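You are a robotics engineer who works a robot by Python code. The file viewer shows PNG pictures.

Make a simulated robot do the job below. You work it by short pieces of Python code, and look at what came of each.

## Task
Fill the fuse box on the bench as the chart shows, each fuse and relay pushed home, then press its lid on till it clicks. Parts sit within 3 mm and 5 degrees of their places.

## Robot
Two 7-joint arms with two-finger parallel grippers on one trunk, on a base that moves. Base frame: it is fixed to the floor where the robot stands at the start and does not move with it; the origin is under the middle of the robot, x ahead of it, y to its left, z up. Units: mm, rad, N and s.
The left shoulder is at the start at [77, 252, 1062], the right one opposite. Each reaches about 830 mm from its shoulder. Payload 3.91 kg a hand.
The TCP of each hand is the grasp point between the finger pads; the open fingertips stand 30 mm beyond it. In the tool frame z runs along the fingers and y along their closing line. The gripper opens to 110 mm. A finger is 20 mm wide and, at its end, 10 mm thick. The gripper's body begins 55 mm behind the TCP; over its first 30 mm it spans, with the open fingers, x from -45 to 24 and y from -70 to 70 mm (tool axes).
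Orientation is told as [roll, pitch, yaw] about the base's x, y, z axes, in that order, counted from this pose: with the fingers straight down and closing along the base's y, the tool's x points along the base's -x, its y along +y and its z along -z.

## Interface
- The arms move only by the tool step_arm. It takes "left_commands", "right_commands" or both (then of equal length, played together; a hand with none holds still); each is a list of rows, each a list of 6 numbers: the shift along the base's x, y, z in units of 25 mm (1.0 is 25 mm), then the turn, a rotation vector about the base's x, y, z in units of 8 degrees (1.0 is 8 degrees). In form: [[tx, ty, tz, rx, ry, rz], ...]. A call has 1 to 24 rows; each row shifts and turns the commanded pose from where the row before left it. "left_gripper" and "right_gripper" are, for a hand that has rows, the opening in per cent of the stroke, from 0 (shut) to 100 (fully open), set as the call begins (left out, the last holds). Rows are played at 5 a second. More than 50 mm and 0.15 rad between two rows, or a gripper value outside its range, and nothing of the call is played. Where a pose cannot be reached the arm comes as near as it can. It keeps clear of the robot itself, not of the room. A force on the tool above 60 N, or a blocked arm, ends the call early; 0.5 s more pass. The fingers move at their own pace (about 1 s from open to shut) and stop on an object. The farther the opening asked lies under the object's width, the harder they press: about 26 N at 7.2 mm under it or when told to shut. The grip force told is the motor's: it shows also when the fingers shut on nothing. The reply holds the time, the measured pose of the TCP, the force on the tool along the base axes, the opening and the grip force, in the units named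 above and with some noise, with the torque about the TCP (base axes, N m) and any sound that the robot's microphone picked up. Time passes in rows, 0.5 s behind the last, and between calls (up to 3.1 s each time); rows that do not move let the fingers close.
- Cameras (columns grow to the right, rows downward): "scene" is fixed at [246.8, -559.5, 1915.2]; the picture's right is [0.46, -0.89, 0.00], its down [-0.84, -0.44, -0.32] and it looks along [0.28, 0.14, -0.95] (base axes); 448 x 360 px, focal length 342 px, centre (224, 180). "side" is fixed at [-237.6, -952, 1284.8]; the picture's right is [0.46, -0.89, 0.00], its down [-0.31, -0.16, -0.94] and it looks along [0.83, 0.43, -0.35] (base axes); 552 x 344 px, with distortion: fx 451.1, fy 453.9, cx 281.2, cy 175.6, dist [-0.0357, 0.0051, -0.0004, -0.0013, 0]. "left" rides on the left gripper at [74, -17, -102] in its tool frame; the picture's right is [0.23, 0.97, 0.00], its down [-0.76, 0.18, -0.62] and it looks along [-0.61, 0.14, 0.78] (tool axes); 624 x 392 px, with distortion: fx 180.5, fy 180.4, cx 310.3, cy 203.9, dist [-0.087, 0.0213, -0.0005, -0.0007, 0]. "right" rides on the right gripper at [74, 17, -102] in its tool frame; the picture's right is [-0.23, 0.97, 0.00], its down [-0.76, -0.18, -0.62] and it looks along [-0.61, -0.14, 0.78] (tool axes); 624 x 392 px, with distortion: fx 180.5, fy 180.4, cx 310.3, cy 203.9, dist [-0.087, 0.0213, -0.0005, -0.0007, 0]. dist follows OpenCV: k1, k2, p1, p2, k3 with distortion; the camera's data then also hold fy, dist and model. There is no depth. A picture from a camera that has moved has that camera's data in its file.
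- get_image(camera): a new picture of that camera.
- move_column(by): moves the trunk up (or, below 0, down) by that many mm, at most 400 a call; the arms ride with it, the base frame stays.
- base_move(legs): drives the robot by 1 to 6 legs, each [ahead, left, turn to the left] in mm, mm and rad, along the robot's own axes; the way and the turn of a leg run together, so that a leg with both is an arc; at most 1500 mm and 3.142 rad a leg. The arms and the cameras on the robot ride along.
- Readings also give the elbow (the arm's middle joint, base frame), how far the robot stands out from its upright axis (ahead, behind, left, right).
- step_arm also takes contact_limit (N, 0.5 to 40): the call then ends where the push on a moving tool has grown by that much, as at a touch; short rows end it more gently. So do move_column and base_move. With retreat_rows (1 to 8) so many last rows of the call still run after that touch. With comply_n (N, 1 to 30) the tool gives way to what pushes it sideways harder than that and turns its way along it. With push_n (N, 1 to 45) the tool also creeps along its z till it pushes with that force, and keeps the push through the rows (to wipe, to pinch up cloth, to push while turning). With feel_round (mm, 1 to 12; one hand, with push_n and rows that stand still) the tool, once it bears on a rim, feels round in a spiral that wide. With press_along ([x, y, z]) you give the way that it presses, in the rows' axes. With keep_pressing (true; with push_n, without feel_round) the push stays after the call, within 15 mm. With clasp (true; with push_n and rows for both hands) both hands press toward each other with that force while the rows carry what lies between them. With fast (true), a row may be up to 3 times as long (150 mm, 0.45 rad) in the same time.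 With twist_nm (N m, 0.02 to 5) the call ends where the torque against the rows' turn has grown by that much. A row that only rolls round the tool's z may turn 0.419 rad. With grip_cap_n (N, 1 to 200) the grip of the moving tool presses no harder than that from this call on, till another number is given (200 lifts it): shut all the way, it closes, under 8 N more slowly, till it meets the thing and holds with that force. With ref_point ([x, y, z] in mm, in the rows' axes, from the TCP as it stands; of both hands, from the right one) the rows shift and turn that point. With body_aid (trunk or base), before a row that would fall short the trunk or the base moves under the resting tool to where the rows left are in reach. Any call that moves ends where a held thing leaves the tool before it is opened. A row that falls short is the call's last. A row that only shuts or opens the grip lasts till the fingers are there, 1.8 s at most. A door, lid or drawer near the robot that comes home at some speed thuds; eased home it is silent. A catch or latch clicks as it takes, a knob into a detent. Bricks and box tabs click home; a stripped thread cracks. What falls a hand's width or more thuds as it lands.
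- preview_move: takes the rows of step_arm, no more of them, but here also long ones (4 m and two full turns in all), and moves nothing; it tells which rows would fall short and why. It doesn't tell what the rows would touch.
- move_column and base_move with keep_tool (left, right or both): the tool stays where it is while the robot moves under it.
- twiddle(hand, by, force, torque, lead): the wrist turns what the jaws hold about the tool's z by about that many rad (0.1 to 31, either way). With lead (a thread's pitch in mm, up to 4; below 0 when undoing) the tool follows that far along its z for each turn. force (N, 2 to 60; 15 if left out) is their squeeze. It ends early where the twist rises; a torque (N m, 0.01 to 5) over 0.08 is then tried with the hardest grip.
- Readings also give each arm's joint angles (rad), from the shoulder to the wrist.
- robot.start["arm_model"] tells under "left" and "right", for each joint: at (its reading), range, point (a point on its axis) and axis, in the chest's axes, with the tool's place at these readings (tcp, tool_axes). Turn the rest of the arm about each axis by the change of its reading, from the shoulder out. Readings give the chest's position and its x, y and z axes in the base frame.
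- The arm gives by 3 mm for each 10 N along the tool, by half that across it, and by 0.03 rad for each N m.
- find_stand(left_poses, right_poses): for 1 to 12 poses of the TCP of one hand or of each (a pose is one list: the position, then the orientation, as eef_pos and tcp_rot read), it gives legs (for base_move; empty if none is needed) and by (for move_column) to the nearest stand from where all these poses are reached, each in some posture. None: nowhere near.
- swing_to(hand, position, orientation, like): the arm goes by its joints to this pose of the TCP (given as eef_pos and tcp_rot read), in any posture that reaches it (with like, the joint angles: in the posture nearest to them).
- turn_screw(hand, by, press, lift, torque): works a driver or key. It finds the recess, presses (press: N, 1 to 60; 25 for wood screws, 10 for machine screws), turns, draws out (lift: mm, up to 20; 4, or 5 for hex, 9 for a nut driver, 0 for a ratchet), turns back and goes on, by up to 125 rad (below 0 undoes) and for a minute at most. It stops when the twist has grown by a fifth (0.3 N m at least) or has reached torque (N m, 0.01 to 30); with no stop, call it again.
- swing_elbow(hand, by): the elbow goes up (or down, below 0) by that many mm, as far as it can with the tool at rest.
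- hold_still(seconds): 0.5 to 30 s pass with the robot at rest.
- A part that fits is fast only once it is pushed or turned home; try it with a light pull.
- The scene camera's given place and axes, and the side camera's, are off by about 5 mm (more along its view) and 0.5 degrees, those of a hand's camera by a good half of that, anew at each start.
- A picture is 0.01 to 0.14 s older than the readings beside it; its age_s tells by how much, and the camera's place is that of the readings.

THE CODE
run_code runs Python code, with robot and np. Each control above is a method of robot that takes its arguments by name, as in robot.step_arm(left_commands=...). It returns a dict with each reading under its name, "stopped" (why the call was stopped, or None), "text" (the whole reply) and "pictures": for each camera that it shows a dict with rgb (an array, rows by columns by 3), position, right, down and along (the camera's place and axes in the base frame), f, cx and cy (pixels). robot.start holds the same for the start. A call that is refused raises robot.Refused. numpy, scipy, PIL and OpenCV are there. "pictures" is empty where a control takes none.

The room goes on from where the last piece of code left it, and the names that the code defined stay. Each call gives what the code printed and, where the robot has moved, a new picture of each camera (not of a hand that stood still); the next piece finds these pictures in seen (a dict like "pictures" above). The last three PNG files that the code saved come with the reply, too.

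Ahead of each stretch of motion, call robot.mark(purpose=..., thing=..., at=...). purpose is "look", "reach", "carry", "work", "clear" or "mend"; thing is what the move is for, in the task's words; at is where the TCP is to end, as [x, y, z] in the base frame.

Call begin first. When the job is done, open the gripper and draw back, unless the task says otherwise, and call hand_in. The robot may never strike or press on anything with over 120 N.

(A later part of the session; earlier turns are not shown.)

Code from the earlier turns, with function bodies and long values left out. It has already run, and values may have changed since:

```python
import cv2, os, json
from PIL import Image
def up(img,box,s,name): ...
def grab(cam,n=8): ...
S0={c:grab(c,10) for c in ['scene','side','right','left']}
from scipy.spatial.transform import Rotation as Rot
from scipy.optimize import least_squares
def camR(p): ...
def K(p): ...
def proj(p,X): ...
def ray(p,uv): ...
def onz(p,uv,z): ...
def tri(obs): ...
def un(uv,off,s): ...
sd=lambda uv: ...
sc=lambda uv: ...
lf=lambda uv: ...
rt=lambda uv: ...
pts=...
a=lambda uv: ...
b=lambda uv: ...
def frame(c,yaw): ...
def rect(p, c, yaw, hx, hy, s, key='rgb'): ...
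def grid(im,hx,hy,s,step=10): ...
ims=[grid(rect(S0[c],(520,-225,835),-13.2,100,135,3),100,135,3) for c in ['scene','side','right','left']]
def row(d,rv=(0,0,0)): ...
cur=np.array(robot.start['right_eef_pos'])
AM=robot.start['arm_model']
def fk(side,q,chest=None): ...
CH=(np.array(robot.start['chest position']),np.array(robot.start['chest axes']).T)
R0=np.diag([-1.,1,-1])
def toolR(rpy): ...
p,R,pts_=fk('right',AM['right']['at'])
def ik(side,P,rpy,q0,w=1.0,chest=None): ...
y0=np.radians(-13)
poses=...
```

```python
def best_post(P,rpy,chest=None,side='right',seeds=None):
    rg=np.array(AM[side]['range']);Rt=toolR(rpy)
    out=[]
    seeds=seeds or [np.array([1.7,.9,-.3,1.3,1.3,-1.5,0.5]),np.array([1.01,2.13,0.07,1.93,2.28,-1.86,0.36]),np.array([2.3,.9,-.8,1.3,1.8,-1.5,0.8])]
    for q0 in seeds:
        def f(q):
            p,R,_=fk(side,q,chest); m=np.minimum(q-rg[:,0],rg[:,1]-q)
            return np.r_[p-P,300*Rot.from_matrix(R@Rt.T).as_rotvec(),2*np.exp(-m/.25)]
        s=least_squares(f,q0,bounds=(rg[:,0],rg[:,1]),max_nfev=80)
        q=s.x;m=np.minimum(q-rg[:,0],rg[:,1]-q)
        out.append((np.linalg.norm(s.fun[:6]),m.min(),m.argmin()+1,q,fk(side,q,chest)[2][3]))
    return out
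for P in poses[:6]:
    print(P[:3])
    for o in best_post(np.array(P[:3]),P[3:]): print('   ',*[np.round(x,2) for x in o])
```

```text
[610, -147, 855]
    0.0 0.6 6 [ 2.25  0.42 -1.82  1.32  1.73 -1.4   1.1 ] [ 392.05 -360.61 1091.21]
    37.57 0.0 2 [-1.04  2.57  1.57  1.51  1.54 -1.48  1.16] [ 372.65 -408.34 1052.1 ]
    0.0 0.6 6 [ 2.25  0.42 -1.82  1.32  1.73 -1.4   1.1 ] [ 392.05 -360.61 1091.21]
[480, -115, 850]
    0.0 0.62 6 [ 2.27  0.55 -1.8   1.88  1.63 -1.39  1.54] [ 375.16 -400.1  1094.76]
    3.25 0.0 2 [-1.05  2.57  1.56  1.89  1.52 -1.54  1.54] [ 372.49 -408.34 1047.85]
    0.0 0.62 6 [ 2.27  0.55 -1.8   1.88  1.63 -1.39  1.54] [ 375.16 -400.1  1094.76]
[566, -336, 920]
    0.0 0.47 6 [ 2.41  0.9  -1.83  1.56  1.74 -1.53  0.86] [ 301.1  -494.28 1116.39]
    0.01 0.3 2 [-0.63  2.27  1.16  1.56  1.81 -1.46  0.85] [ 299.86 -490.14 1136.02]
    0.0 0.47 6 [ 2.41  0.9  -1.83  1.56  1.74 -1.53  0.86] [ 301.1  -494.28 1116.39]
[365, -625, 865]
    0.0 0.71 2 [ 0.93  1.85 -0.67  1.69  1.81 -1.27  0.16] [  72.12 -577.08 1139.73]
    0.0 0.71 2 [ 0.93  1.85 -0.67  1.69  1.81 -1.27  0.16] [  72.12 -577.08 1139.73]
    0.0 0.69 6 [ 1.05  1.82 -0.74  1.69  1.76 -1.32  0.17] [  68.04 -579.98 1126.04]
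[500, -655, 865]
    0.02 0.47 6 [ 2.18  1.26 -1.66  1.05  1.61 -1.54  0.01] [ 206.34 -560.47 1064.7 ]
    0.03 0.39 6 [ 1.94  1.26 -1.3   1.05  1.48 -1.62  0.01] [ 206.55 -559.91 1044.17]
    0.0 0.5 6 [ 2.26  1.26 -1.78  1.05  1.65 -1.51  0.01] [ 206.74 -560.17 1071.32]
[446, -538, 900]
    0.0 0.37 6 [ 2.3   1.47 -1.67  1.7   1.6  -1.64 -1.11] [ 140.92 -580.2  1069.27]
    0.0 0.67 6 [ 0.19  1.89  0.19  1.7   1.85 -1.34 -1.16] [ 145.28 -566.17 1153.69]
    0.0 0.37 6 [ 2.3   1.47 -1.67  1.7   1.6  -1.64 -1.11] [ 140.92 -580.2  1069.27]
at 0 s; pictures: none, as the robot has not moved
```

```python
r=robot.preview_move(left_commands=[row((-30,230,0))]);print(r['text'])
qa=np.array(AM['right']['at'])
qb,e,el=ik('right',np.array([560,-335,940]),[0,0,y0],np.array([2.35,.9,-1.8,1.56,1.74,-1.53,.86]));print(qb,e,el)
for t in np.linspace(0,1,8):
    p,R,ps=fk('right',qa+t*(qb-qa));print(np.round(p),np.round(R[:,2],2),np.round(ps[3]))
```

```text
left hand would fall short: row 1 (row 1: the arm would meet the robot's body; short by 118.0 mm and 0.0 rad; another posture of the arm reaches the last pose; with body_aid the robot looks for a place from which the rows are in reach)
[ 2.42  0.91 -1.78  1.57  1.74 -1.59  0.87] 0.00031185240805266246 [ 297.43 -496.9  1119.5 ]
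[ 305. -453. 1154.] [-0.  0. -1.] [  27. -533. 1236.]
[ 321. -491. 1106.] [ 0.05  0.17 -0.98] [  28. -563. 1175.]
[ 352. -502. 1052.] [ 0.07  0.31 -0.95] [  52. -580. 1120.]
[ 395. -486. 1002.] [ 0.05  0.39 -0.92] [  95. -586. 1078.]
[ 442. -449.  965.] [ 0.    0.41 -0.91] [ 149. -579. 1055.]
[ 487. -402.  942.] [-0.04  0.35 -0.94] [ 207. -560. 1056.]
[ 526. -361.  933.] [-0.05  0.21 -0.98] [ 259. -532. 1078.]
[ 560. -335.  940.] [-0. -0. -1.] [ 297. -497. 1119.]
at 0 s; pictures: scene, side
```

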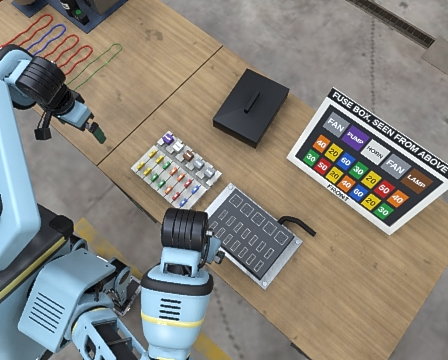

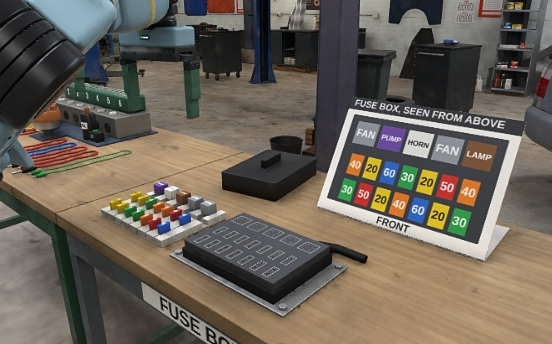

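```python
for d in [(0,220,0),(30,220,0),(50,240,0),(20,240,-60),(0,260,-100),(60,280,-30)]:
    r=robot.preview_move(left_commands=[row(d)]);print(d,r['text'])
```

```text
(0, 220, 0) every row is in reach
(30, 220, 0) every row is in reach
(50, 240, 0) every row is in reach
(20, 240, -60) every row is in reach
(0, 260, -100) every row is in reach
(60, 280, -30) every row is in reach
at 0 s; pictures: scene, side
```

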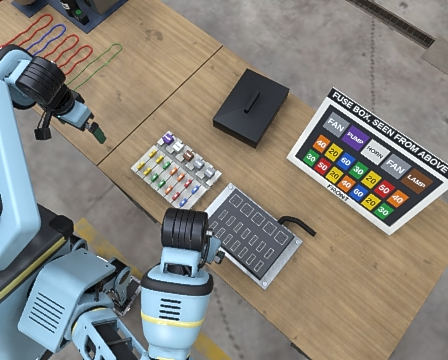

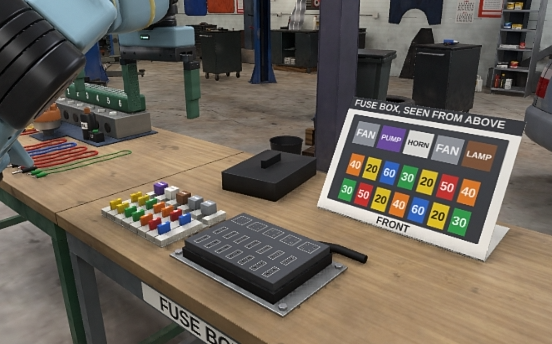

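```python
def prof(n):
    t=np.linspace(0,1,n+1); s=0.5*t+0.5*(3*t*t-2*t**3); return np.diff(s)
robot.mark(purpose='clear',thing='left hand out of the way of the fuse tray',at=[460,173,1143])
r=robot.step_arm(left_commands=[row(np.array((30,220,0))*f) for f in prof(7)]);print(r['text'])
P1=np.array([480,-470,945.])
qb,e,el=ik('right',P1,[0,0,y0],np.array([2.35,1.25,-1.8,1.56,1.74,-1.53,.5]));print(qb,e,el)
robot.mark(purpose='reach',thing='FAN relay',at=[566,-336,855])
r=robot.swing_to(hand='right',position=list(P1),orientation=[0,0,y0],like=list(qb));print(r['text'])
V1=grab('right',8)
up(V1['rgb'],(100,0,560,260),3,'a.png')
```

```text
clock: 1.9
left_eef_pos: [459.3, 174.7, 1142.9]
left_tcp_rot: [0.001, -0.001, 0.0]
left_force: [-0.1, 0.2, -0.3]
left_ft_torque: [-0.01, 0.01, -0.02]
left_finger_gap: 109.9
left_gripper_force: 0.0
left_joint angles: [2.615, 0.618, -1.379, 1.665, 2.04, -1.977, 1.183]
left_elbow: [330.5, 418.7, 1198.0]
right_eef_pos: [304.4, -453.5, 1153.4]
right_tcp_rot: [0.001, -0.001, -0.002]
right_force: [0.3, 0.3, 0.7]
right_ft_torque: [-0.03, 0.0, 0.02]
right_finger_gap: 110.1
right_gripper_force: 0.0
right_joint angles: [1.011, 2.135, 0.077, 1.927, 2.279, -1.866, 0.356]
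right_elbow: [25.4, -531.2, 1237.8]
left joints allow a turn about the tool's z of: [4.189, -1.92]
trunk travel left (down, up): [-325.0, 189.0]
robot x, y, heading: [-2.1, 3.9, 0.005]
stands out: [508.0, 312.0, 493.0, 610.0]
chest position: [60.6, -1.6, 1072.7]
chest axes: [[0.8453, 0.0001, -0.5343], [0.0, 1.0, 0.0002], [0.5343, -0.0002, 0.8453]]
[ 2.47  1.3  -1.76  1.72  1.68 -1.69  0.64] 0.0016502887136878484 [ 189.25 -565.36 1094.57]
clock: 6.1
left_eef_pos: [459.4, 174.9, 1143.0]
left_tcp_rot: [0.001, -0.001, 0.0]
left_force: [0.5, -0.5, 0.1]
left_ft_torque: [-0.03, -0.01, 0.0]
left_finger_gap: 109.9
left_gripper_force: 0.0
left_joint angles: [2.616, 0.618, -1.382, 1.665, 2.042, -1.976, 1.183]
left_elbow: [330.5, 422.1, 1201.4]
right_eef_pos: [480.8, -469.8, 946.3]
right_tcp_rot: [0.001, 0.002, -0.231]
right_force: [0.7, -0.5, -0.3]
right_ft_torque: [0.01, 0.01, 0.02]
right_finger_gap: 110.1
right_gripper_force: 0.0
right_joint angles: [2.489, 1.299, -1.782, 1.714, 1.682, -1.688, 0.642]
right_elbow: [188.9, -565.9, 1094.7]
trunk travel left (down, up): [-325.0, 189.0]
robot x, y, heading: [-2.1, 3.9, 0.005]
stands out: [530.0, 312.0, 493.0, 630.0]
chest position: [60.7, -1.4, 1072.9]
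chest axes: [[0.8454, 0.0, -0.5342], [0.0, 1.0, 0.0], [0.5342, 0.0, 0.8454]]
at 6 s; pictures: scene, right, left, side, a.png
```

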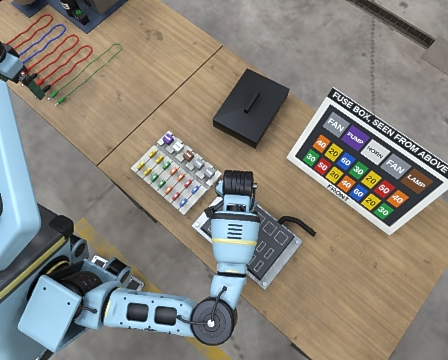

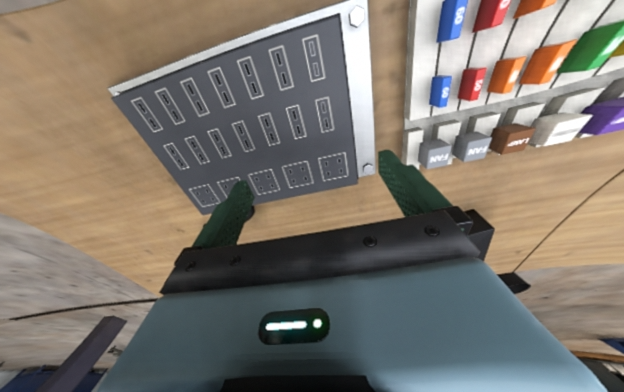

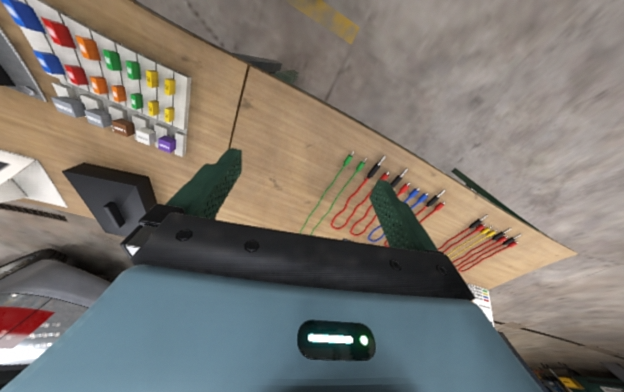

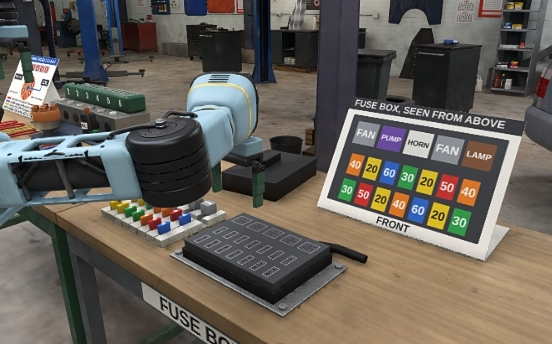

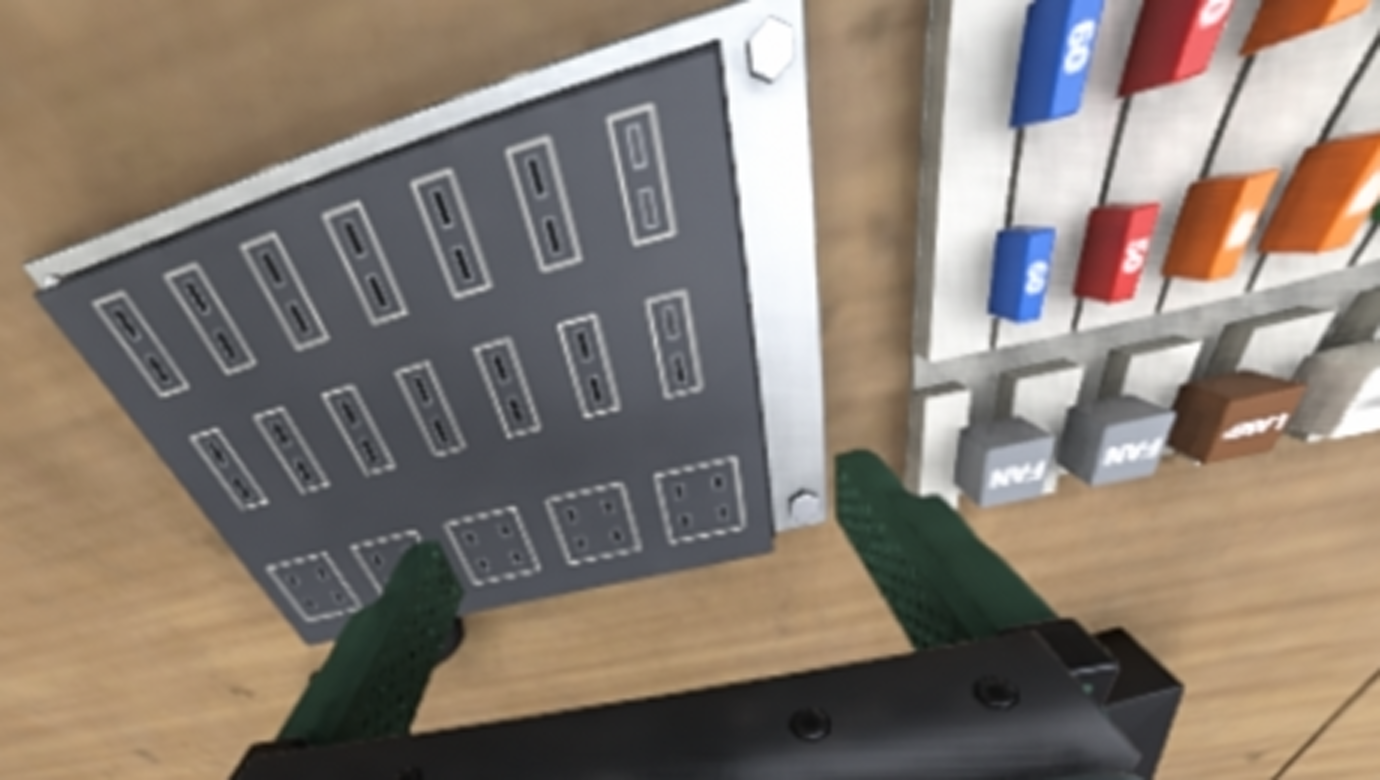

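```python
R1=r
Image.fromarray(grid(rect(V1,(446,-538.5,841),-13.2,100,135,6),100,135,6)).save('a.png')
up(V1['rgb'],(400,60,624,200),7,'b.png')
print(V1['position'],V1['poss'].std(0),camR(V1))
Rt=toolR(r['right_tcp_rot']);print(Rt.T@(V1['position']-r['right_eef_pos']),camR(V1)@Rt)
Rt=toolR(robot.start['right_tcp_rot']);print(Rt.T@(S0['right']['position']-robot.start['right_eef_pos']),camR(S0['right'])@Rt)
print(repr(r['right_eef_pos']),repr(r['right_tcp_rot']))
```

```text
[ 411.9 -436.9 1047.6] [0. 0. 0.] [[ 0.44  0.9  -0.  ]
 [ 0.7  -0.35  0.62]
 [ 0.56 -0.28 -0.78]]
[  74.8    16.35 -101.13] [[-0.23  0.97  0.  ]
 [-0.76 -0.18 -0.62]
 [-0.61 -0.14  0.78]]
[  73.43   17.56 -103.66] [[-0.23  0.97  0.  ]
 [-0.76 -0.18 -0.62]
 [-0.61 -0.14  0.78]]
[480.8, -469.8, 946.3] [0.001, 0.002, -0.231]
at 6 s; pictures: a.png, b.png
```

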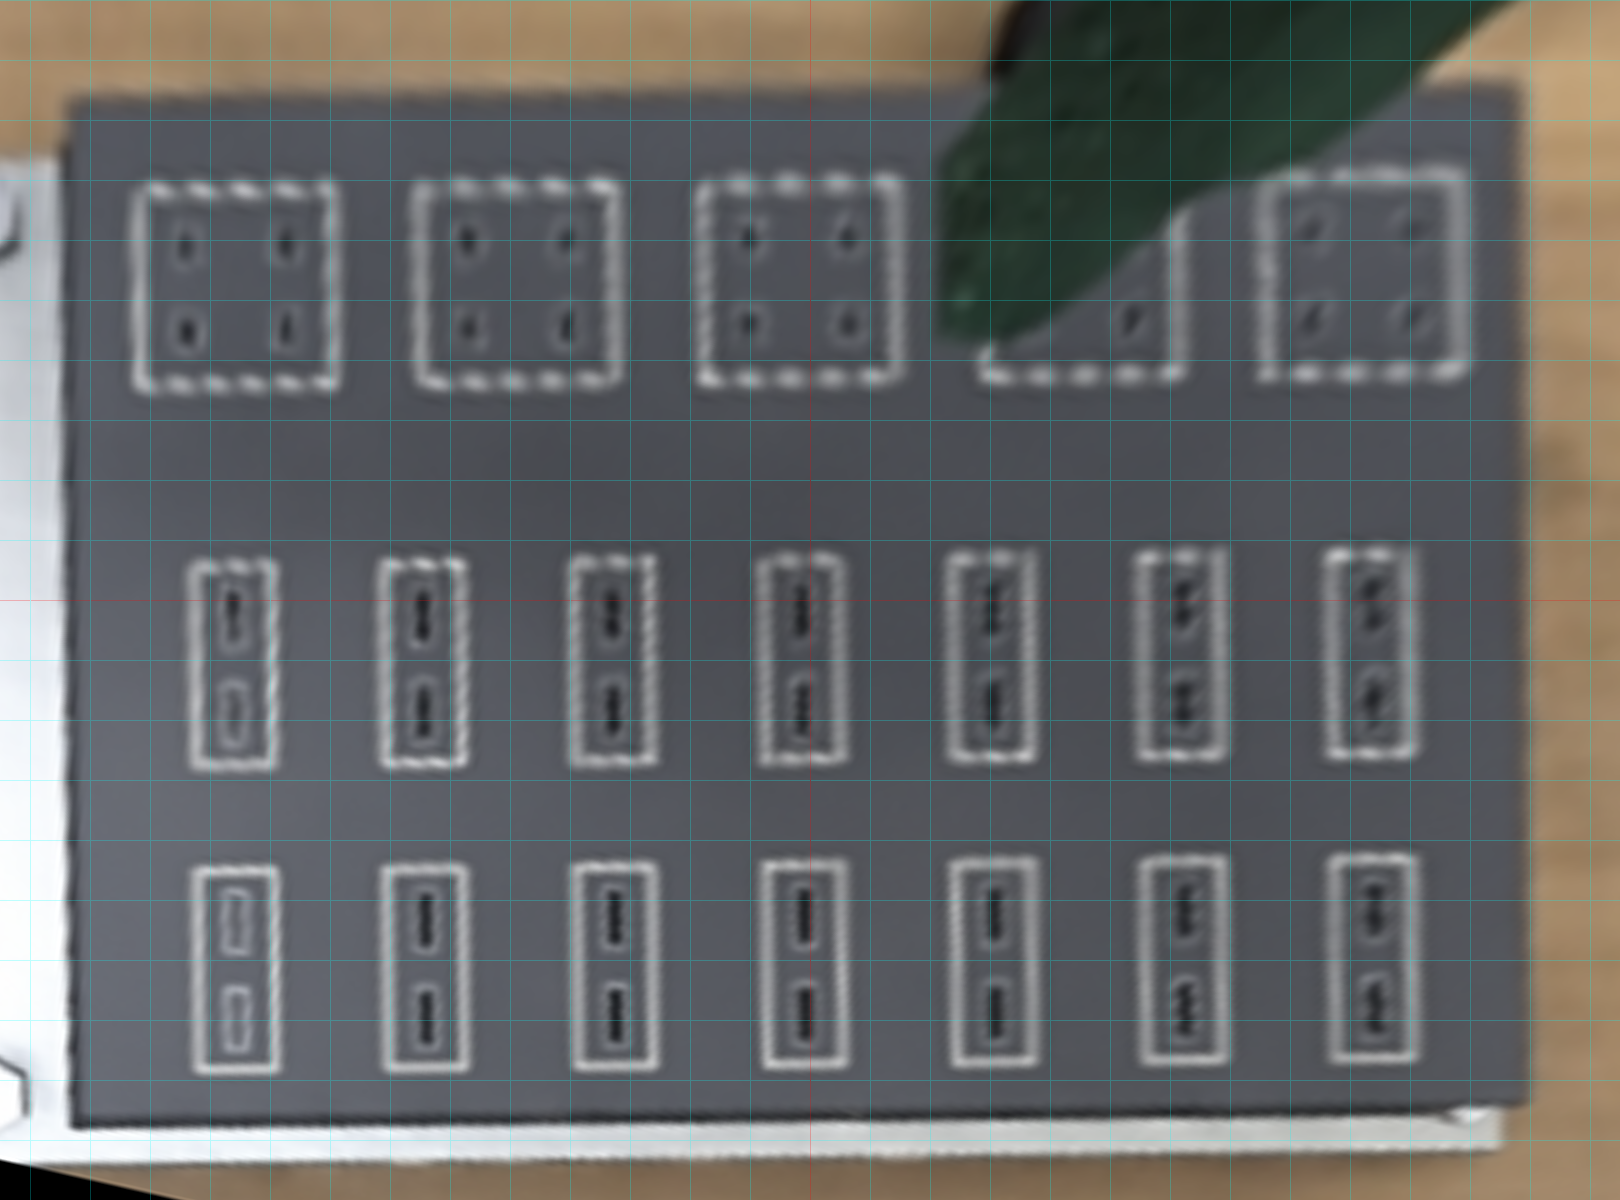

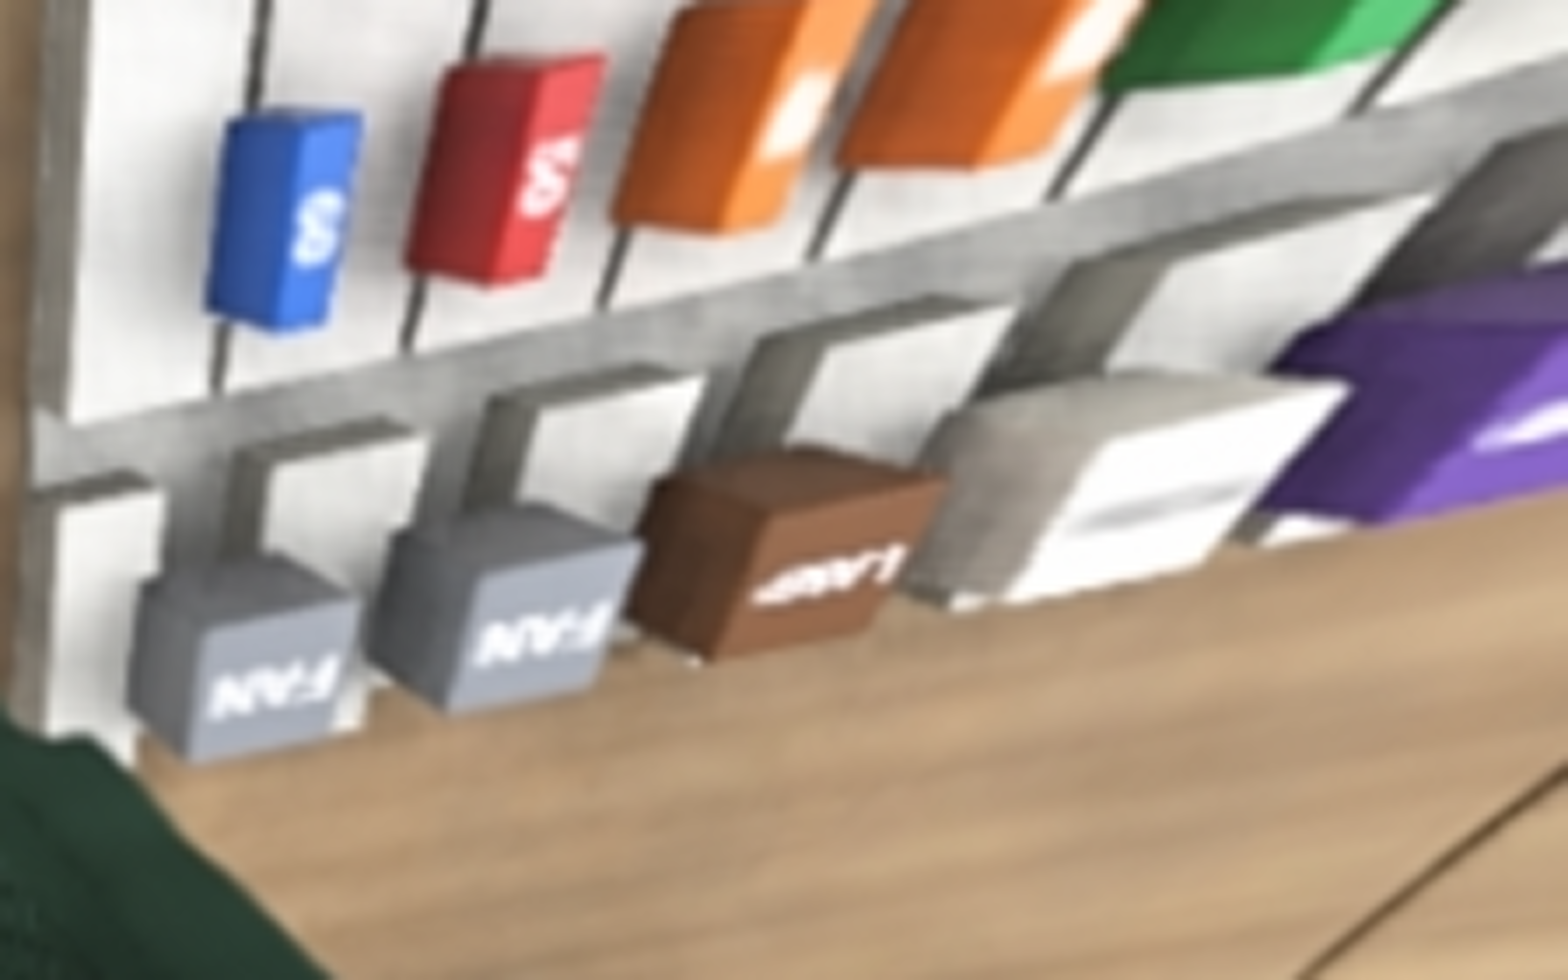

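```python
from scipy.ndimage import map_coordinates
LAY=dict(pf=31.,pr=46.,xr=52.,xm=-10.,xf=-60.,fl=32.6,fw=13.,rl=32.4,rw=32.4)
def slots(L=None):
    L=L or LAY;S={}
    for i in range(5):S['r',i]=(L['xr'],(2-i)*L['pr'],L['rl'],L['rw'])
    for i in range(7):
        S['m',i]=(L['xm'],(3-i)*L['pf'],L['fl'],L['fw']);S['f',i]=(L['xf'],(3-i)*L['pf'],L['fl'],L['fw'])
    return S
def samples(L=None):
    P=[];N=[];ID=[]
    for k,(x,y,l,w) in slots(L).items():
        for sg in(-1,1):
            for t in np.linspace(-.38,.38,10): P.append((x+t*l,y+sg*w/2,0));N.append((0,1,0));ID.append(k)
            for t in (np.linspace(-.38,.38,10) if k[0]=='r' else np.linspace(-.22,.22,4)): P.append((x+sg*l/2,y+t*w,0));N.append((1,0,0));ID.append(k)
    return np.array(P),np.array(N,float),ID
def projc(p,Y):
    q=dict(p);q.update(position=np.zeros(3),right=[1,0,0],down=[0,1,0],along=[0,0,1]);return proj(q,Y)
def pose2(v): return Rot.from_rotvec(v[:3]).as_matrix(),v[3:6]
def ridge(p,R,t,L,win,skip=()):
    P,N,ID=samples(L);img=p['avg'] if 'avg' in p else p['rgb'].astype(np.float32);g=img.mean(2)
    uv=projc(p,P@R.T+t);T=np.cross(N,[0,0,1]);tt=projc(p,(P+T*.5)@R.T+t)-uv;tt/=np.linalg.norm(tt,axis=1,keepdims=True)
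    n=np.c_[-tt[:,1],tt[:,0]];s=np.arange(-win-2,win+2.01,.25)
    pr=np.zeros((len(P),len(s)));ch=np.zeros((len(P),len(s)))
    sat=img.max(2)-img.min(2)
    for o in(-.6,0,.6):
        q=uv[:,None,:]+n[:,None,:]*s[None,:,None]+tt[:,None,:]*o
        pr+=map_coordinates(g,[q[...,1],q[...,0]],order=1,cval=0)/3
        ch+=map_coordinates(sat,[q[...,1],q[...,0]],order=1,cval=255)/3
    ok=np.zeros(len(P),bool);obs=uv.copy()
    for i in range(len(P)):
        if ID[i] in skip: continue
        j=8+np.argmax(pr[i,8:-8]);seg=pr[i,j-8:j+9]
        lo=max(seg[:3].min(),seg[-3:].min());h=seg[8]-lo
        if h<14 or abs(seg[0]-seg[-1])>.6*h or ch[i,j-8:j+9].max()>24 or seg.max()>seg[8]+1e-6:continue
        w=np.clip(seg-lo-.25*h,0,None);obs[i]=uv[i]+n[i]*(w@s[j-8:j+9]/w.sum());ok[i]=True
    return ok,obs,n
def fitbox(p,R,t,free=(),skip=(),wins=(2.5,1.5,1.2),L=None):
    L=dict(L or LAY);v=np.r_[Rot.from_matrix(R).as_rotvec(),t,[L[k] for k in free]]
    for win in wins:
        R,t=pose2(v);ok,obs,n=ridge(p,R,t,L,win,skip)
        def f(v):
            R,t=pose2(v);L2=dict(L);L2.update(zip(free,v[6:]));P=samples(L2)[0][ok]
            return ((projc(p,P@R.T+t)-obs[ok])*n[ok]).sum(1)
        s=least_squares(f,v,loss='soft_l1',f_scale=.2,x_scale=np.r_[[.01]*3,[1]*(len(v)-3)]);v=s.x;L.update(zip(free,v[6:]))
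    R,t=pose2(v);return R,t,L,ok.sum(),np.sqrt(np.mean(s.fun**2)),(ok,obs,n)
def boxincam(p,c,yaw):
    c,Rb=frame(c,yaw);Rc=camR(p);return Rc@Rb,Rc@(c-p['position'])
def toworld(p,R,t):
    Rc=camR(p);return Rc.T@t+p['position'],Rot.from_matrix(Rc.T@R).as_euler('xyz',degrees=True)
# start from hand-read points
src={('f',0):(236,969),('f',6):(1374,958),('m',0):(233,664),('m',6):(1372,654),('r',0):(237,286),('r',4):(1363,274),('r',2):(800,280)}
c_,Rb_=frame((446,-538.5,841),-13.2)
uv=proj(V1,np.array([[100-(v+.5)/6,135-(u+.5)/6,0] for u,v in src.values()])@Rb_.T+c_)
Pm=np.array([list(slots()[k][:2])+[0] for k in src])
R,t=boxincam(V1,(446,-538.5,841),-13.2)
s=least_squares(lambda v:(projc(V1,Pm@pose2(v)[0].T+v[3:])-uv).ravel(),np.r_[Rot.from_matrix(R).as_rotvec(),t]);print(s.fun)
R,t,L,n_,rms,_=fitbox(V1,*pose2(s.x),free=('pr','xr','xf','fl','fw','rl','rw'));print(L,n_,rms,toworld(V1,R,t))
FB1=(R,t)
for c in ['right','scene','side','left']:
    p=S0[c]
    R,t=boxincam(p,(445.5,-537.5,841),-13.0)
    if c=='left': R,t=boxincam(p,(443.5,-543,841),-13.0)
    if c=='right': R,t=boxincam(p,(447,-536,841),-13.0)
    R,t,L2,n_,rms,_=fitbox(p,R,t,L=L,wins=(1.5,1.2,1,1));print(c,n_,rms,toworld(p,R,t))
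```

```text
[-0.07  0.04 -0.09 -0.2  -0.12  0.01  0.09  0.08  0.07  0.03  0.02  0.05  0.16  0.01]
{'pf': 31.0, 'pr': np.float64(45.986480572547876), 'xr': np.float64(51.77113478949031), 'xm': -10.0, 'xf': np.float64(-59.861017056047174), 'fl': np.float64(32.49106677765995), 'fw': np.float64(12.405817735011134), 'rl': np.float64(31.671110341331623), 'rw': np.float64(31.57415404577039)} 569 0.08404189617485042 (array([ 445.89, -535.31,  844.84]), array([ -0.11,  -0.24, -12.63]))
right 508 0.23451382913760122 (array([ 446.39, -535.82,  844.87]), array([  0.16,  -0.25, -12.63]))
scene 530 0.14531931395345785 (array([ 447.45, -538.09,  844.76]), array([ -0.52,  -1.07, -13.54]))
side 448 0.1271562623299705 (array([ 441.21, -541.74,  846.52]), array([ -0.26,   0.11, -13.02]))
left 275 0.29144424583176265 (array([ 442.83, -534.14,  849.57]), array([ -0.4 ,   0.23, -12.94]))
at 6 s; pictures: none, as the robot has not moved
```

```python
LAY.update(pr=46.,xr=51.9,xf=-59.95,fl=32.5,fw=12.4,rl=31.6,rw=31.6)
BOXC=np.array([446,-535.5,844.85]);BOXY=-12.63
def reg(p,R,t):
    # copy of the picture with the camera pose found from the box
    c,Rb=frame(BOXC,BOXY);Rc=R@Rb.T;q=dict(p);q.update(position=c-Rc.T@t,right=Rc[0],down=Rc[1],along=Rc[2]);return q
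def regbox(p,skip=(),wins=(2.5,1.5,1.2),init=None):
    R,t=boxincam(p,*(init or (BOXC,BOXY)));R,t,_,n,rms,_=fitbox(p,R,t,skip=skip,wins=wins);return reg(p,R,t),n,rms,toworld(p,R,t)
V1r,*o=regbox(V1);print(o)
S0r={}
for c,ini in [('right',None),('scene',((447.4,-538,844.8),-13.5)),('side',((441.2,-541.7,846.5),-13.0))]:
    S0r[c],*o=regbox(S0[c],wins=(1.5,1.2,1,1),init=ini);print(c,o)
vb=lambda uv:(V1r,un(uv,(400,60),7))
sd=lambda uv:(S0r['side'],un(uv,(90,170),5)); sc=lambda uv:(S0r['scene'],un(uv,(120,115),6))
for z in (840,843,846):
    Q=onz(V1r,[un(u,(400,60),7) for u in [(204,632),(360,595),(335,730),(190,765)]],z);print(z,Q.mean(0),np.linalg.norm(Q-np.roll(Q,1,0),axis=1))
print(tri([vb((272,680)),sd((592,165)),sc((537,345))]))
print(tri([vb((318,225)),sd((475,226)),sc((450,445))]))
print(tri([vb((70,425)),sd((563,268)),sc((525,447))]))
EDG=[(0,1),(1,3),(3,2),(2,0),(4,5),(5,7),(7,6),(6,4),(0,4),(1,5),(2,6),(3,7)]
def corners(c,Rm,d):
    # c = centre of the top face
    return np.array([[sx*d[0]/2,sy*d[1]/2,z] for z in(0,-d[2]) for sx in(-1,1) for sy in(-1,1)])@Rm.T+c
def draw(p,segs,box,s,name=None,col=(255,0,255)):
    x0,y0,x1,y1=[int(b) for b in box];x0=max(x0,0);y0=max(y0,0)
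    im=cv2.resize(np.ascontiguousarray(p['rgb'][y0:y1,x0:x1]),None,fx=s,fy=s,interpolation=cv2.INTER_CUBIC)
    for a,b in segs:
        uv=(proj(p,np.linspace(a,b,6))-[x0,y0]+.5)*s-.5
        if np.abs(uv).max()<2e4: cv2.polylines(im,[np.round(uv*16).astype(np.int32)],False,col,1,cv2.LINE_AA,4)
    if name:Image.fromarray(im).save(name)
    return im
def csegs(c,Rm,d): C=corners(c,Rm,d);return [(C[i],C[j]) for i,j in EDG]
Rz=lambda y:Rot.from_euler('z',y,degrees=True).as_matrix()
```

```text
[np.int64(569), np.float64(0.09102468701486793), (array([ 445.93, -535.37,  844.67]), array([ -0.17,  -0.17, -12.64]))]
right [np.int64(507), np.float64(0.23125006824661623), (array([ 446.42, -535.84,  844.79]), array([  0.17,  -0.14, -12.63]))]
scene [np.int64(530), np.float64(0.14325488405575237), (array([ 447.51, -538.09,  844.35]), array([ -0.39,  -0.72, -13.52]))]
side [np.int64(447), np.float64(0.12651032414918012), (array([ 441.74, -541.4 ,  846.15]), array([ -0.22,   0.14, -12.98]))]
840 [ 564.36 -330.75  840.  ] [27.09 27.29 26.75 27.11]
843 [ 562.17 -332.29  843.  ] [26.7  26.89 26.37 26.72]
846 [ 559.98 -333.83  846.  ] [26.31 26.5  25.98 26.33]
(array([ 561.21, -333.6 ,  843.65]), [array([-0.8,  0.4]), array([-0.2, -0.1]), array([-0.2, -0.1])])
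(array([ 489.89, -319.29,  838.28]), [array([-0.6,  0.3]), array([-0.4, -0.1]), array([ 0.1, -0.1])])
(array([ 513.66, -350.27,  814.  ]), [array([-1. ,  0.1]), array([-0.1, -0.1]), array([-0.2, -0.2])])
at 6 s; pictures: none, as the robot has not moved
```

```python
LOG=[]
ST={'r':R1}
def keep(r):
    ST['r']=r;LOG.append({k:v for k,v in r.items() if k!='pictures'});return r
def pos(): return np.array(ST['r']['right_eef_pos'])
def rpy(): return np.array(ST['r']['right_tcp_rot'])
def brief(r):
    extra=[l for l in r['text'].split('\n') if not l.startswith(('clock','left','right_','trunk','robot x','stands','chest','right joints'))]
    print('t',r['clock'],'p',r['right_eef_pos'],r['right_tcp_rot'],'F',r['right_force'],'T',r['right_ft_torque'],'gap',r['right_finger_gap'],r['right_gripper_force'],'stop',r['stopped'],extra)
def path_rows(W,step=30.,rv=(0,0,0),rad=15.,nmin=2):
    # W: way points as offsets from the start; corners rounded, eased ends
    W=[np.zeros(3)]+[np.array(w,float) for w in W];pts=[W[0]]
    for i in range(1,len(W)-1):
        a,b,c=W[i-1],W[i],W[i+1];la,lc=np.linalg.norm(a-b),np.linalg.norm(c-b)
        p0=b+(a-b)/la*min(rad,la*.5);p2=b+(c-b)/lc*min(rad,lc*.5)
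        for t in np.linspace(0,1,9):pts.append((1-t)**2*p0+2*t*(1-t)*b+t*t*p2)
    pts.append(W[-1]);pts=np.array(pts);s=np.r_[0,np.cumsum(np.linalg.norm(np.diff(pts,axis=0),axis=1)+1e-9)]
    n=max(nmin,int(np.ceil(s[-1]/step)),int(np.ceil(np.linalg.norm(rv)/6.)));f=prof(n);u=np.r_[0,np.cumsum(f)]*s[-1]
    Q=np.array([np.interp(u,s,pts[:,k]) for k in range(3)]).T
    return [row(d,np.array(rv)*ff) for d,ff in zip(np.diff(Q,axis=0),f)]
def step(rows,grip=None,**kw):
    if grip is not None: kw['right_gripper']=float(np.clip(grip/110*100,0,100))
    r=keep(robot.step_arm(right_commands=rows,**kw));brief(r);return r
def drot(yaw):
    return np.degrees((Rot.from_euler('z',yaw,degrees=True)*Rot.from_euler('xyz',rpy()).inv()).as_rotvec())
robot.mark(purpose='reach',thing='FAN relay',at=[561,-333,858])
r=step(path_rows([np.array([561,-333,892])-pos()],rv=drot(-12.63)),grip=37)
V2=grab('right',8)
Rt=toolR(r['right_tcp_rot']);print(Rt.T@(V2['position']-r['right_eef_pos']),r['right_joint angles'])
up(V2['rgb'],(180,60,480,260),5,'a.png')
```

```text
t 7.8 p [559.8, -332.3, 890.8] [0.0, 0.002, -0.22] F [0.3, 0.5, 0.3] T [0.0, -0.02, -0.03] gap 36.8 0.2 stop None []
[  73.28   14.3  -101.45] [2.349, 0.913, -1.822, 1.595, 1.7, -1.487, 0.878]
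at 8 s; pictures: scene, right, side, a.png
```

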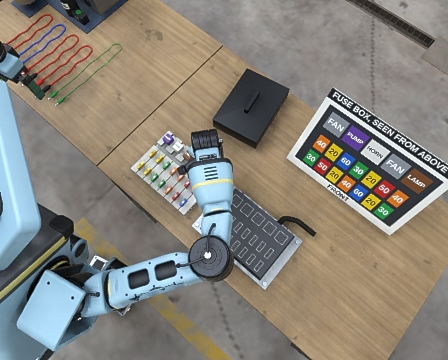

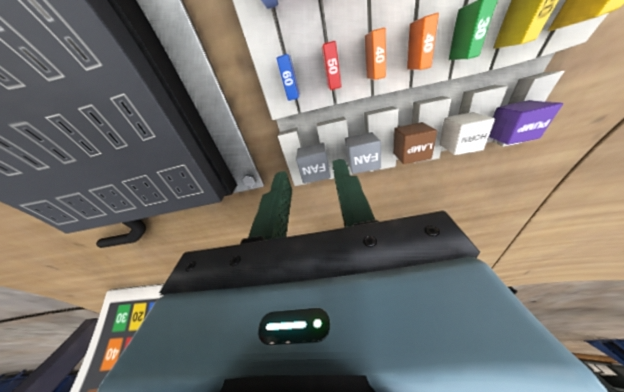

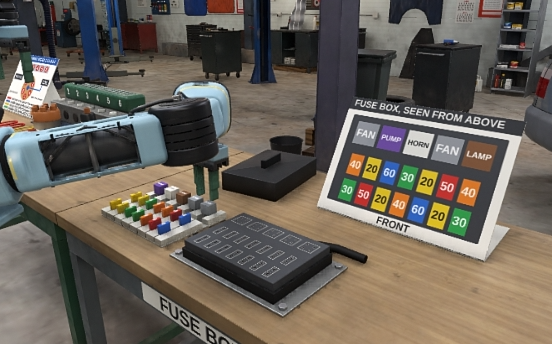

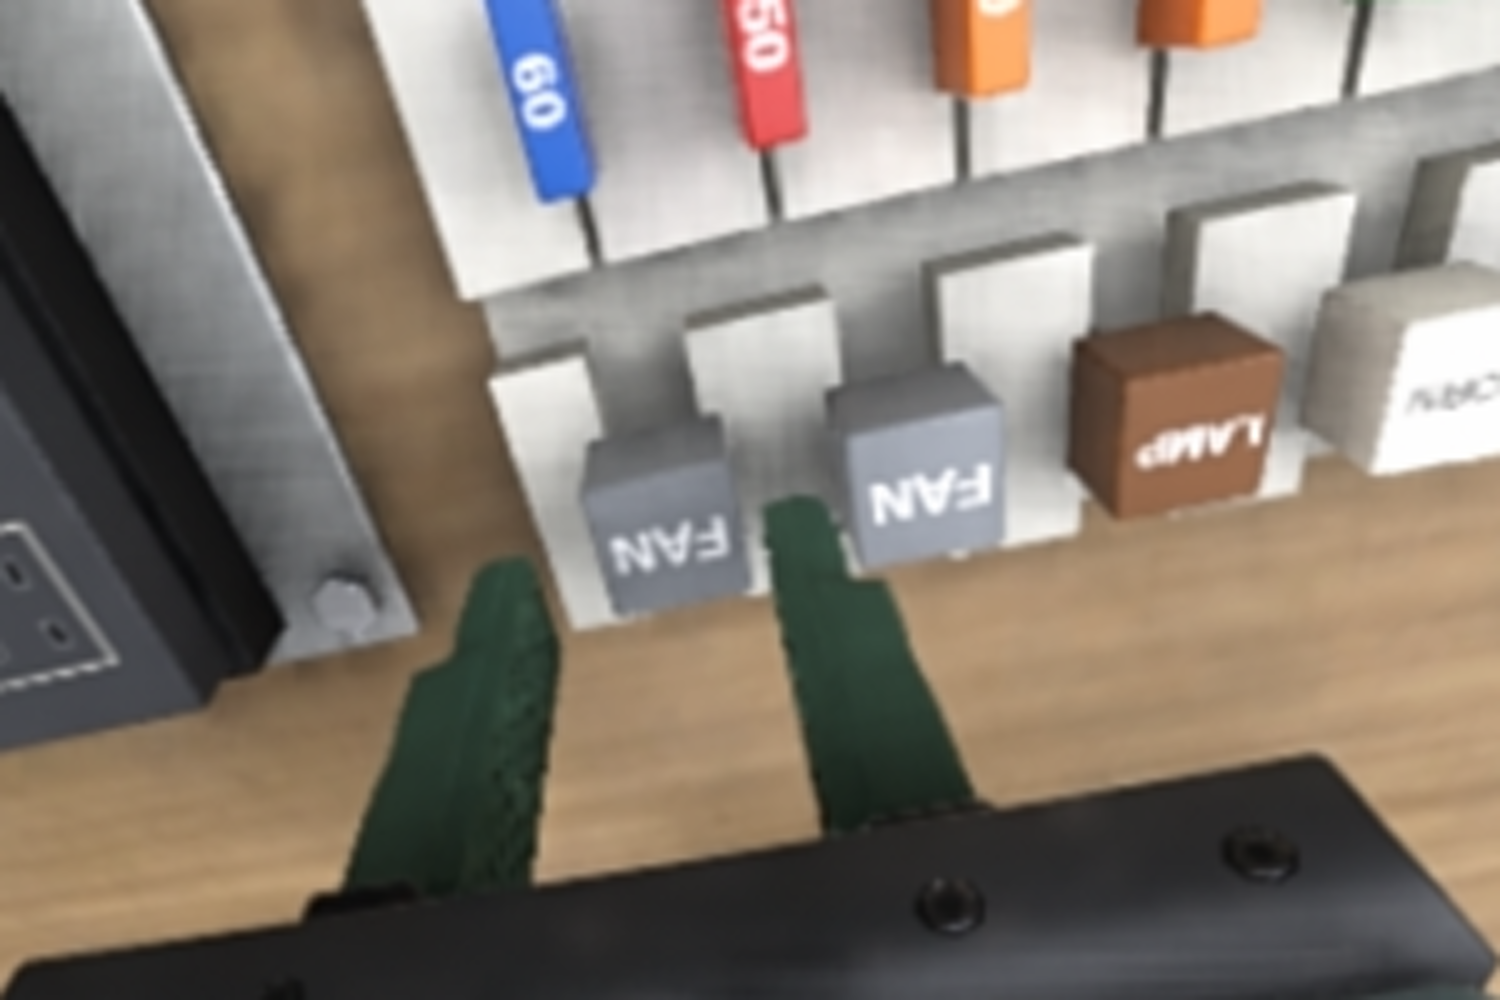

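```python
R2=r
V2r,*o=regbox(V2);print(o)
for nm,p,pr_,rr in [('S0',S0['right'],S0r['right'],robot.start),('V1',V1,V1r,R1),('V2',V2,V2r,R2)]:
    Rt=toolR(rr['right_tcp_rot'])
    print(nm,'camread-pnp',p['position']-pr_['position'],'rot',np.degrees(Rot.from_matrix(camR(p).T@camR(pr_)).as_rotvec()),'pnp in tool',Rt.T@(pr_['position']-rr['right_eef_pos']),'read in tool',Rt.T@(p['position']-rr['right_eef_pos']))
    CHx=(np.array(rr['chest position']),np.array(rr['chest axes']).T)
    print('   fk',fk('right',rr['right_joint angles'],CHx)[0],rr['right_eef_pos'])
segs=[]
for k,(x,y,l,w) in slots().items():
    C=corners(BOXC+Rz(BOXY)@[x,y,0],Rz(BOXY),(l,w,0));segs+=[(C[i],C[j]) for i,j in EDG[:4]]
BSEG=segs
draw(V2r,BSEG,(0,0,260,240),5,'a.png');
```

```text
[np.int64(373), np.float64(0.17458683686590684), (array([ 446.89, -536.66,  843.37]), array([ -0.03,  -0.12, -12.5 ]))]
S0 camread-pnp [-0.79 -1.31 -0.45] rot [ 0.14 -0.17 -0.  ] pnp in tool [  72.64   18.87 -104.11] read in tool [  73.43   17.56 -103.66]
   fk [ 304.87 -453.13 1153.73] [304.4, -453.2, 1153.4]
V1 camread-pnp [-0.52  0.87 -0.61] rot [-0.21 -0.13 -0.01] pnp in tool [  74.1    15.63 -101.75] read in tool [  74.8    16.35 -101.13]
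   fk [ 481.17 -471.7   946.09] [480.8, -469.8, 946.3]
V2 camread-pnp [ 0.09 -0.93 -1.6 ] rot [-0.05 -0.11  0.13] pnp in tool [  73.57   15.18 -103.05] read in tool [  73.28   14.3  -101.45]
   fk [ 560.84 -334.37  891.34] [559.8, -332.3, 890.8]
at 8 s; pictures: a.png
```

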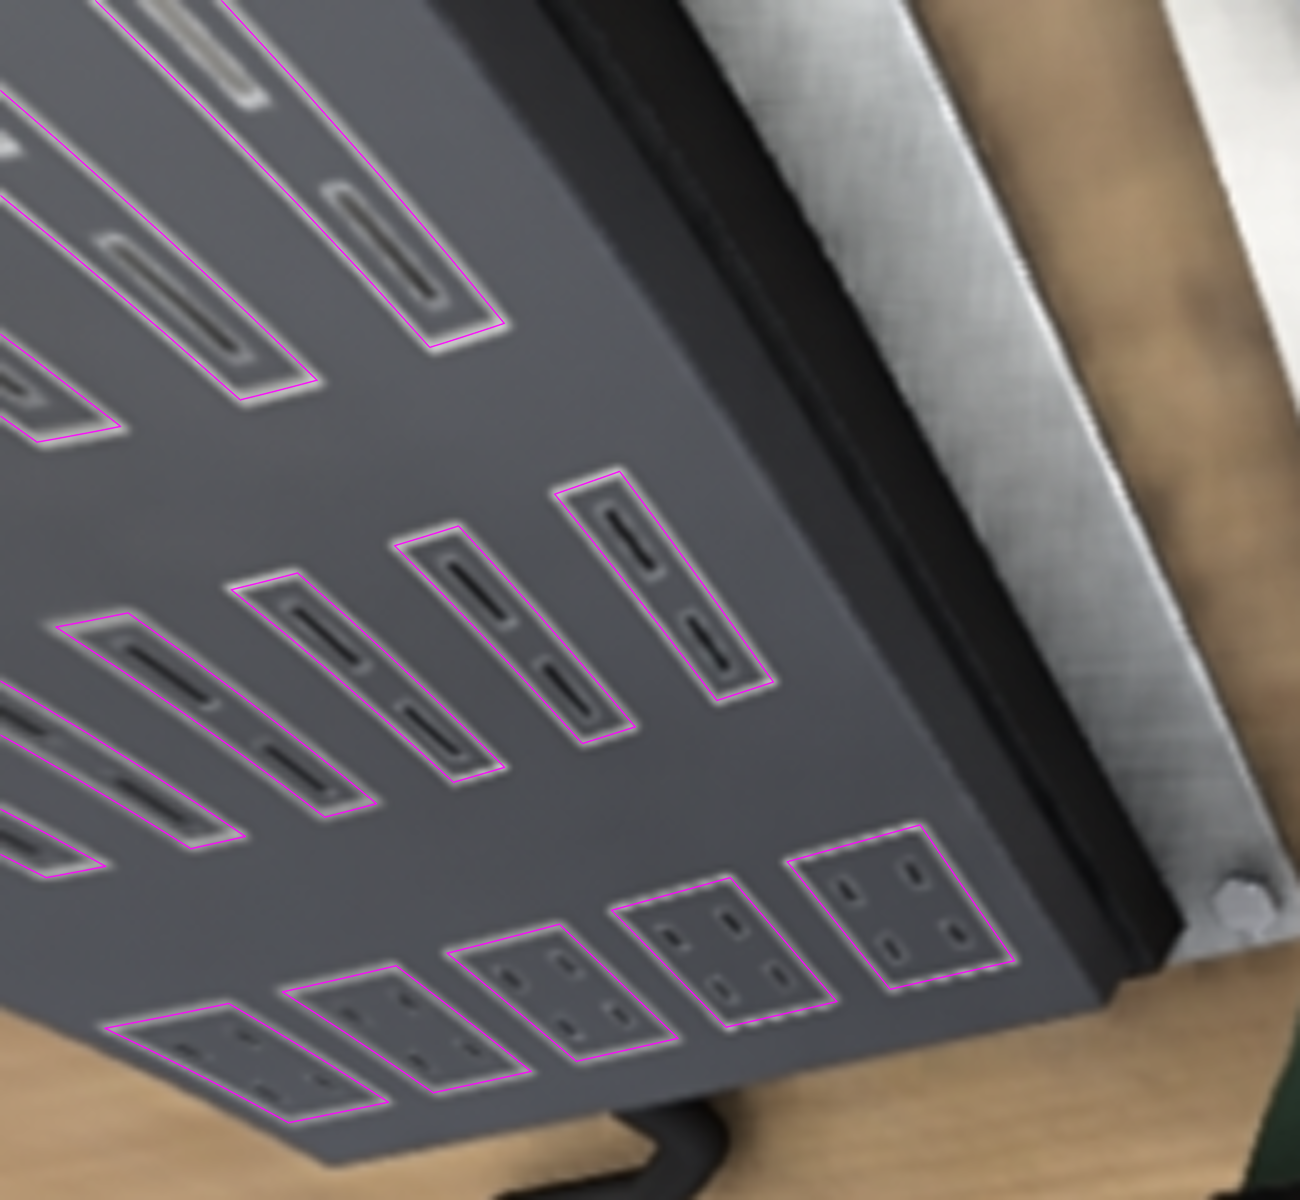

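```python
FACES={'top':([0,1,3,2],(0,0,1)),'bot':([4,5,7,6],(0,0,-1)),'x-':([0,1,5,4],(-1,0,0)),'x+':([2,3,7,6],(1,0,0)),'y-':([0,2,6,4],(0,-1,0)),'y+':([1,3,7,5],(0,1,0))}
def visedges(p,c,Rm,d,minang=.12):
    C=corners(c,Rm,d);out={}
    for k,(ix,n) in FACES.items():
        v=p['position']-C[ix].mean(0);a=(Rm@n)@v/np.linalg.norm(v)
        for i in range(4):
            e=tuple(sorted((ix[i],ix[(i+1)%4])));out.setdefault(e,[]).append(a)
    res=[]
    for e,a in out.items():
        if max(a)>0 and (min(a)<0 or min(a)>minang): res.append(e)
    return res
def edgeobs(p,c,Rm,d,win,edges=None,mask=None,thr=6,tr=(.15,.85)):
    C=corners(c,Rm,d);img=p['avg'];H,W=img.shape[:2];out=[]
    for e in (edges or visedges(p,c,Rm,d)):
        a,b=C[e[0]],C[e[1]];ua,ub=proj(p,[a,b]);Ln=np.linalg.norm(ua-ub)
        if Ln<3 or Ln>400: continue
        ts=np.linspace(tr[0],tr[1],int(np.clip(Ln*(tr[1]-tr[0]),2,20)));uv=proj(p,a+(b-a)*ts[:,None]);tt=proj(p,a+(b-a)*(ts[:,None]+.01))-uv
        tt/=np.linalg.norm(tt,axis=1,keepdims=True);n=np.c_[-tt[:,1],tt[:,0]];s=np.arange(-win-1.5,win+1.51,.25)
        q=uv[:,None]+n[:,None]*s[None,:,None]
        pr=np.stack([map_coordinates(img[...,k],[q[...,1],q[...,0]],order=1) for k in range(3)],-1)
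        g=np.linalg.norm(pr[:,2:]-pr[:,:-2],axis=2)*2;ss=s[1:-1]
        for i in range(len(ts)):
            if not(3<uv[i,0]<W-4 and 3<uv[i,1]<H-4):continue
            if mask is not None and mask[int(round(uv[i,1])),int(round(uv[i,0]))]:continue
            j=5+np.argmax(g[i,5:-5]);seg=g[i,j-5:j+6]
            if seg[5]<thr or seg.max()>seg[5]*1.02:continue
            w=np.clip(seg-.5*seg[5],0,None);out.append((e[0],e[1],ts[i],*(uv[i]+n[i]*(w@ss[j-5:j+6]/w.sum())),*n[i]))
    return np.array(out).reshape(-1,7)
def edgeres(p,c,Rm,d,ob):
    if len(ob)==0:return np.zeros(0)
    C=corners(c,Rm,d);a=C[ob[:,0].astype(int)];b=C[ob[:,1].astype(int)]
    return ((proj(p,a+(b-a)*ob[:,2:3])-ob[:,3:5])*ob[:,5:7]).sum(1)
def fingmask(p,dil=2):
    im=p['avg'];m=(im[...,1]>im[...,0]*1.15)&(im[...,1]<105)&(im[...,1]>im[...,2]*1.05)&(im[...,1]<im[...,0]*2.4)
    m=cv2.morphologyEx(m.astype(np.uint8),cv2.MORPH_OPEN,np.ones((3,3)))
    return cv2.dilate(m,np.ones((2*dil+1,)*2))>0
# tray guess
TY=-12.6;T0=np.array([561.3,-333.4]);Rt_=Rz(TY)[:2,:2]
TR={}
for i in range(5):TR['r',i]=np.r_[T0+Rt_@[0,48*(4-i)],TY]
F0=np.array([489.9,-319.3])
for i in range(7):
    TR['m',i]=np.r_[F0+Rt_@[0,32*(6-i)],TY];TR['f',i]=np.r_[F0+Rt_@[-58,32*(6-i)],TY]
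DIM={'r':[28,28,28.],'f':[29,8.9,21.6]};ZT={'r':843.5,'f':838.}
kind=lambda k:'r' if k[0]=='r' else 'f'
def traysegs():
    s=[]
    for k,v in TR.items(): s+=csegs(np.r_[v[:2],ZT[kind(k)]],Rz(v[2]),DIM[kind(k)])
    return s
draw(V2r,traysegs(),(250,0,624,200),4,'a.png');draw(V1r,traysegs(),(400,0,624,180),5,'b.png');
```

```text
at 8 s; pictures: a.png, b.png
```

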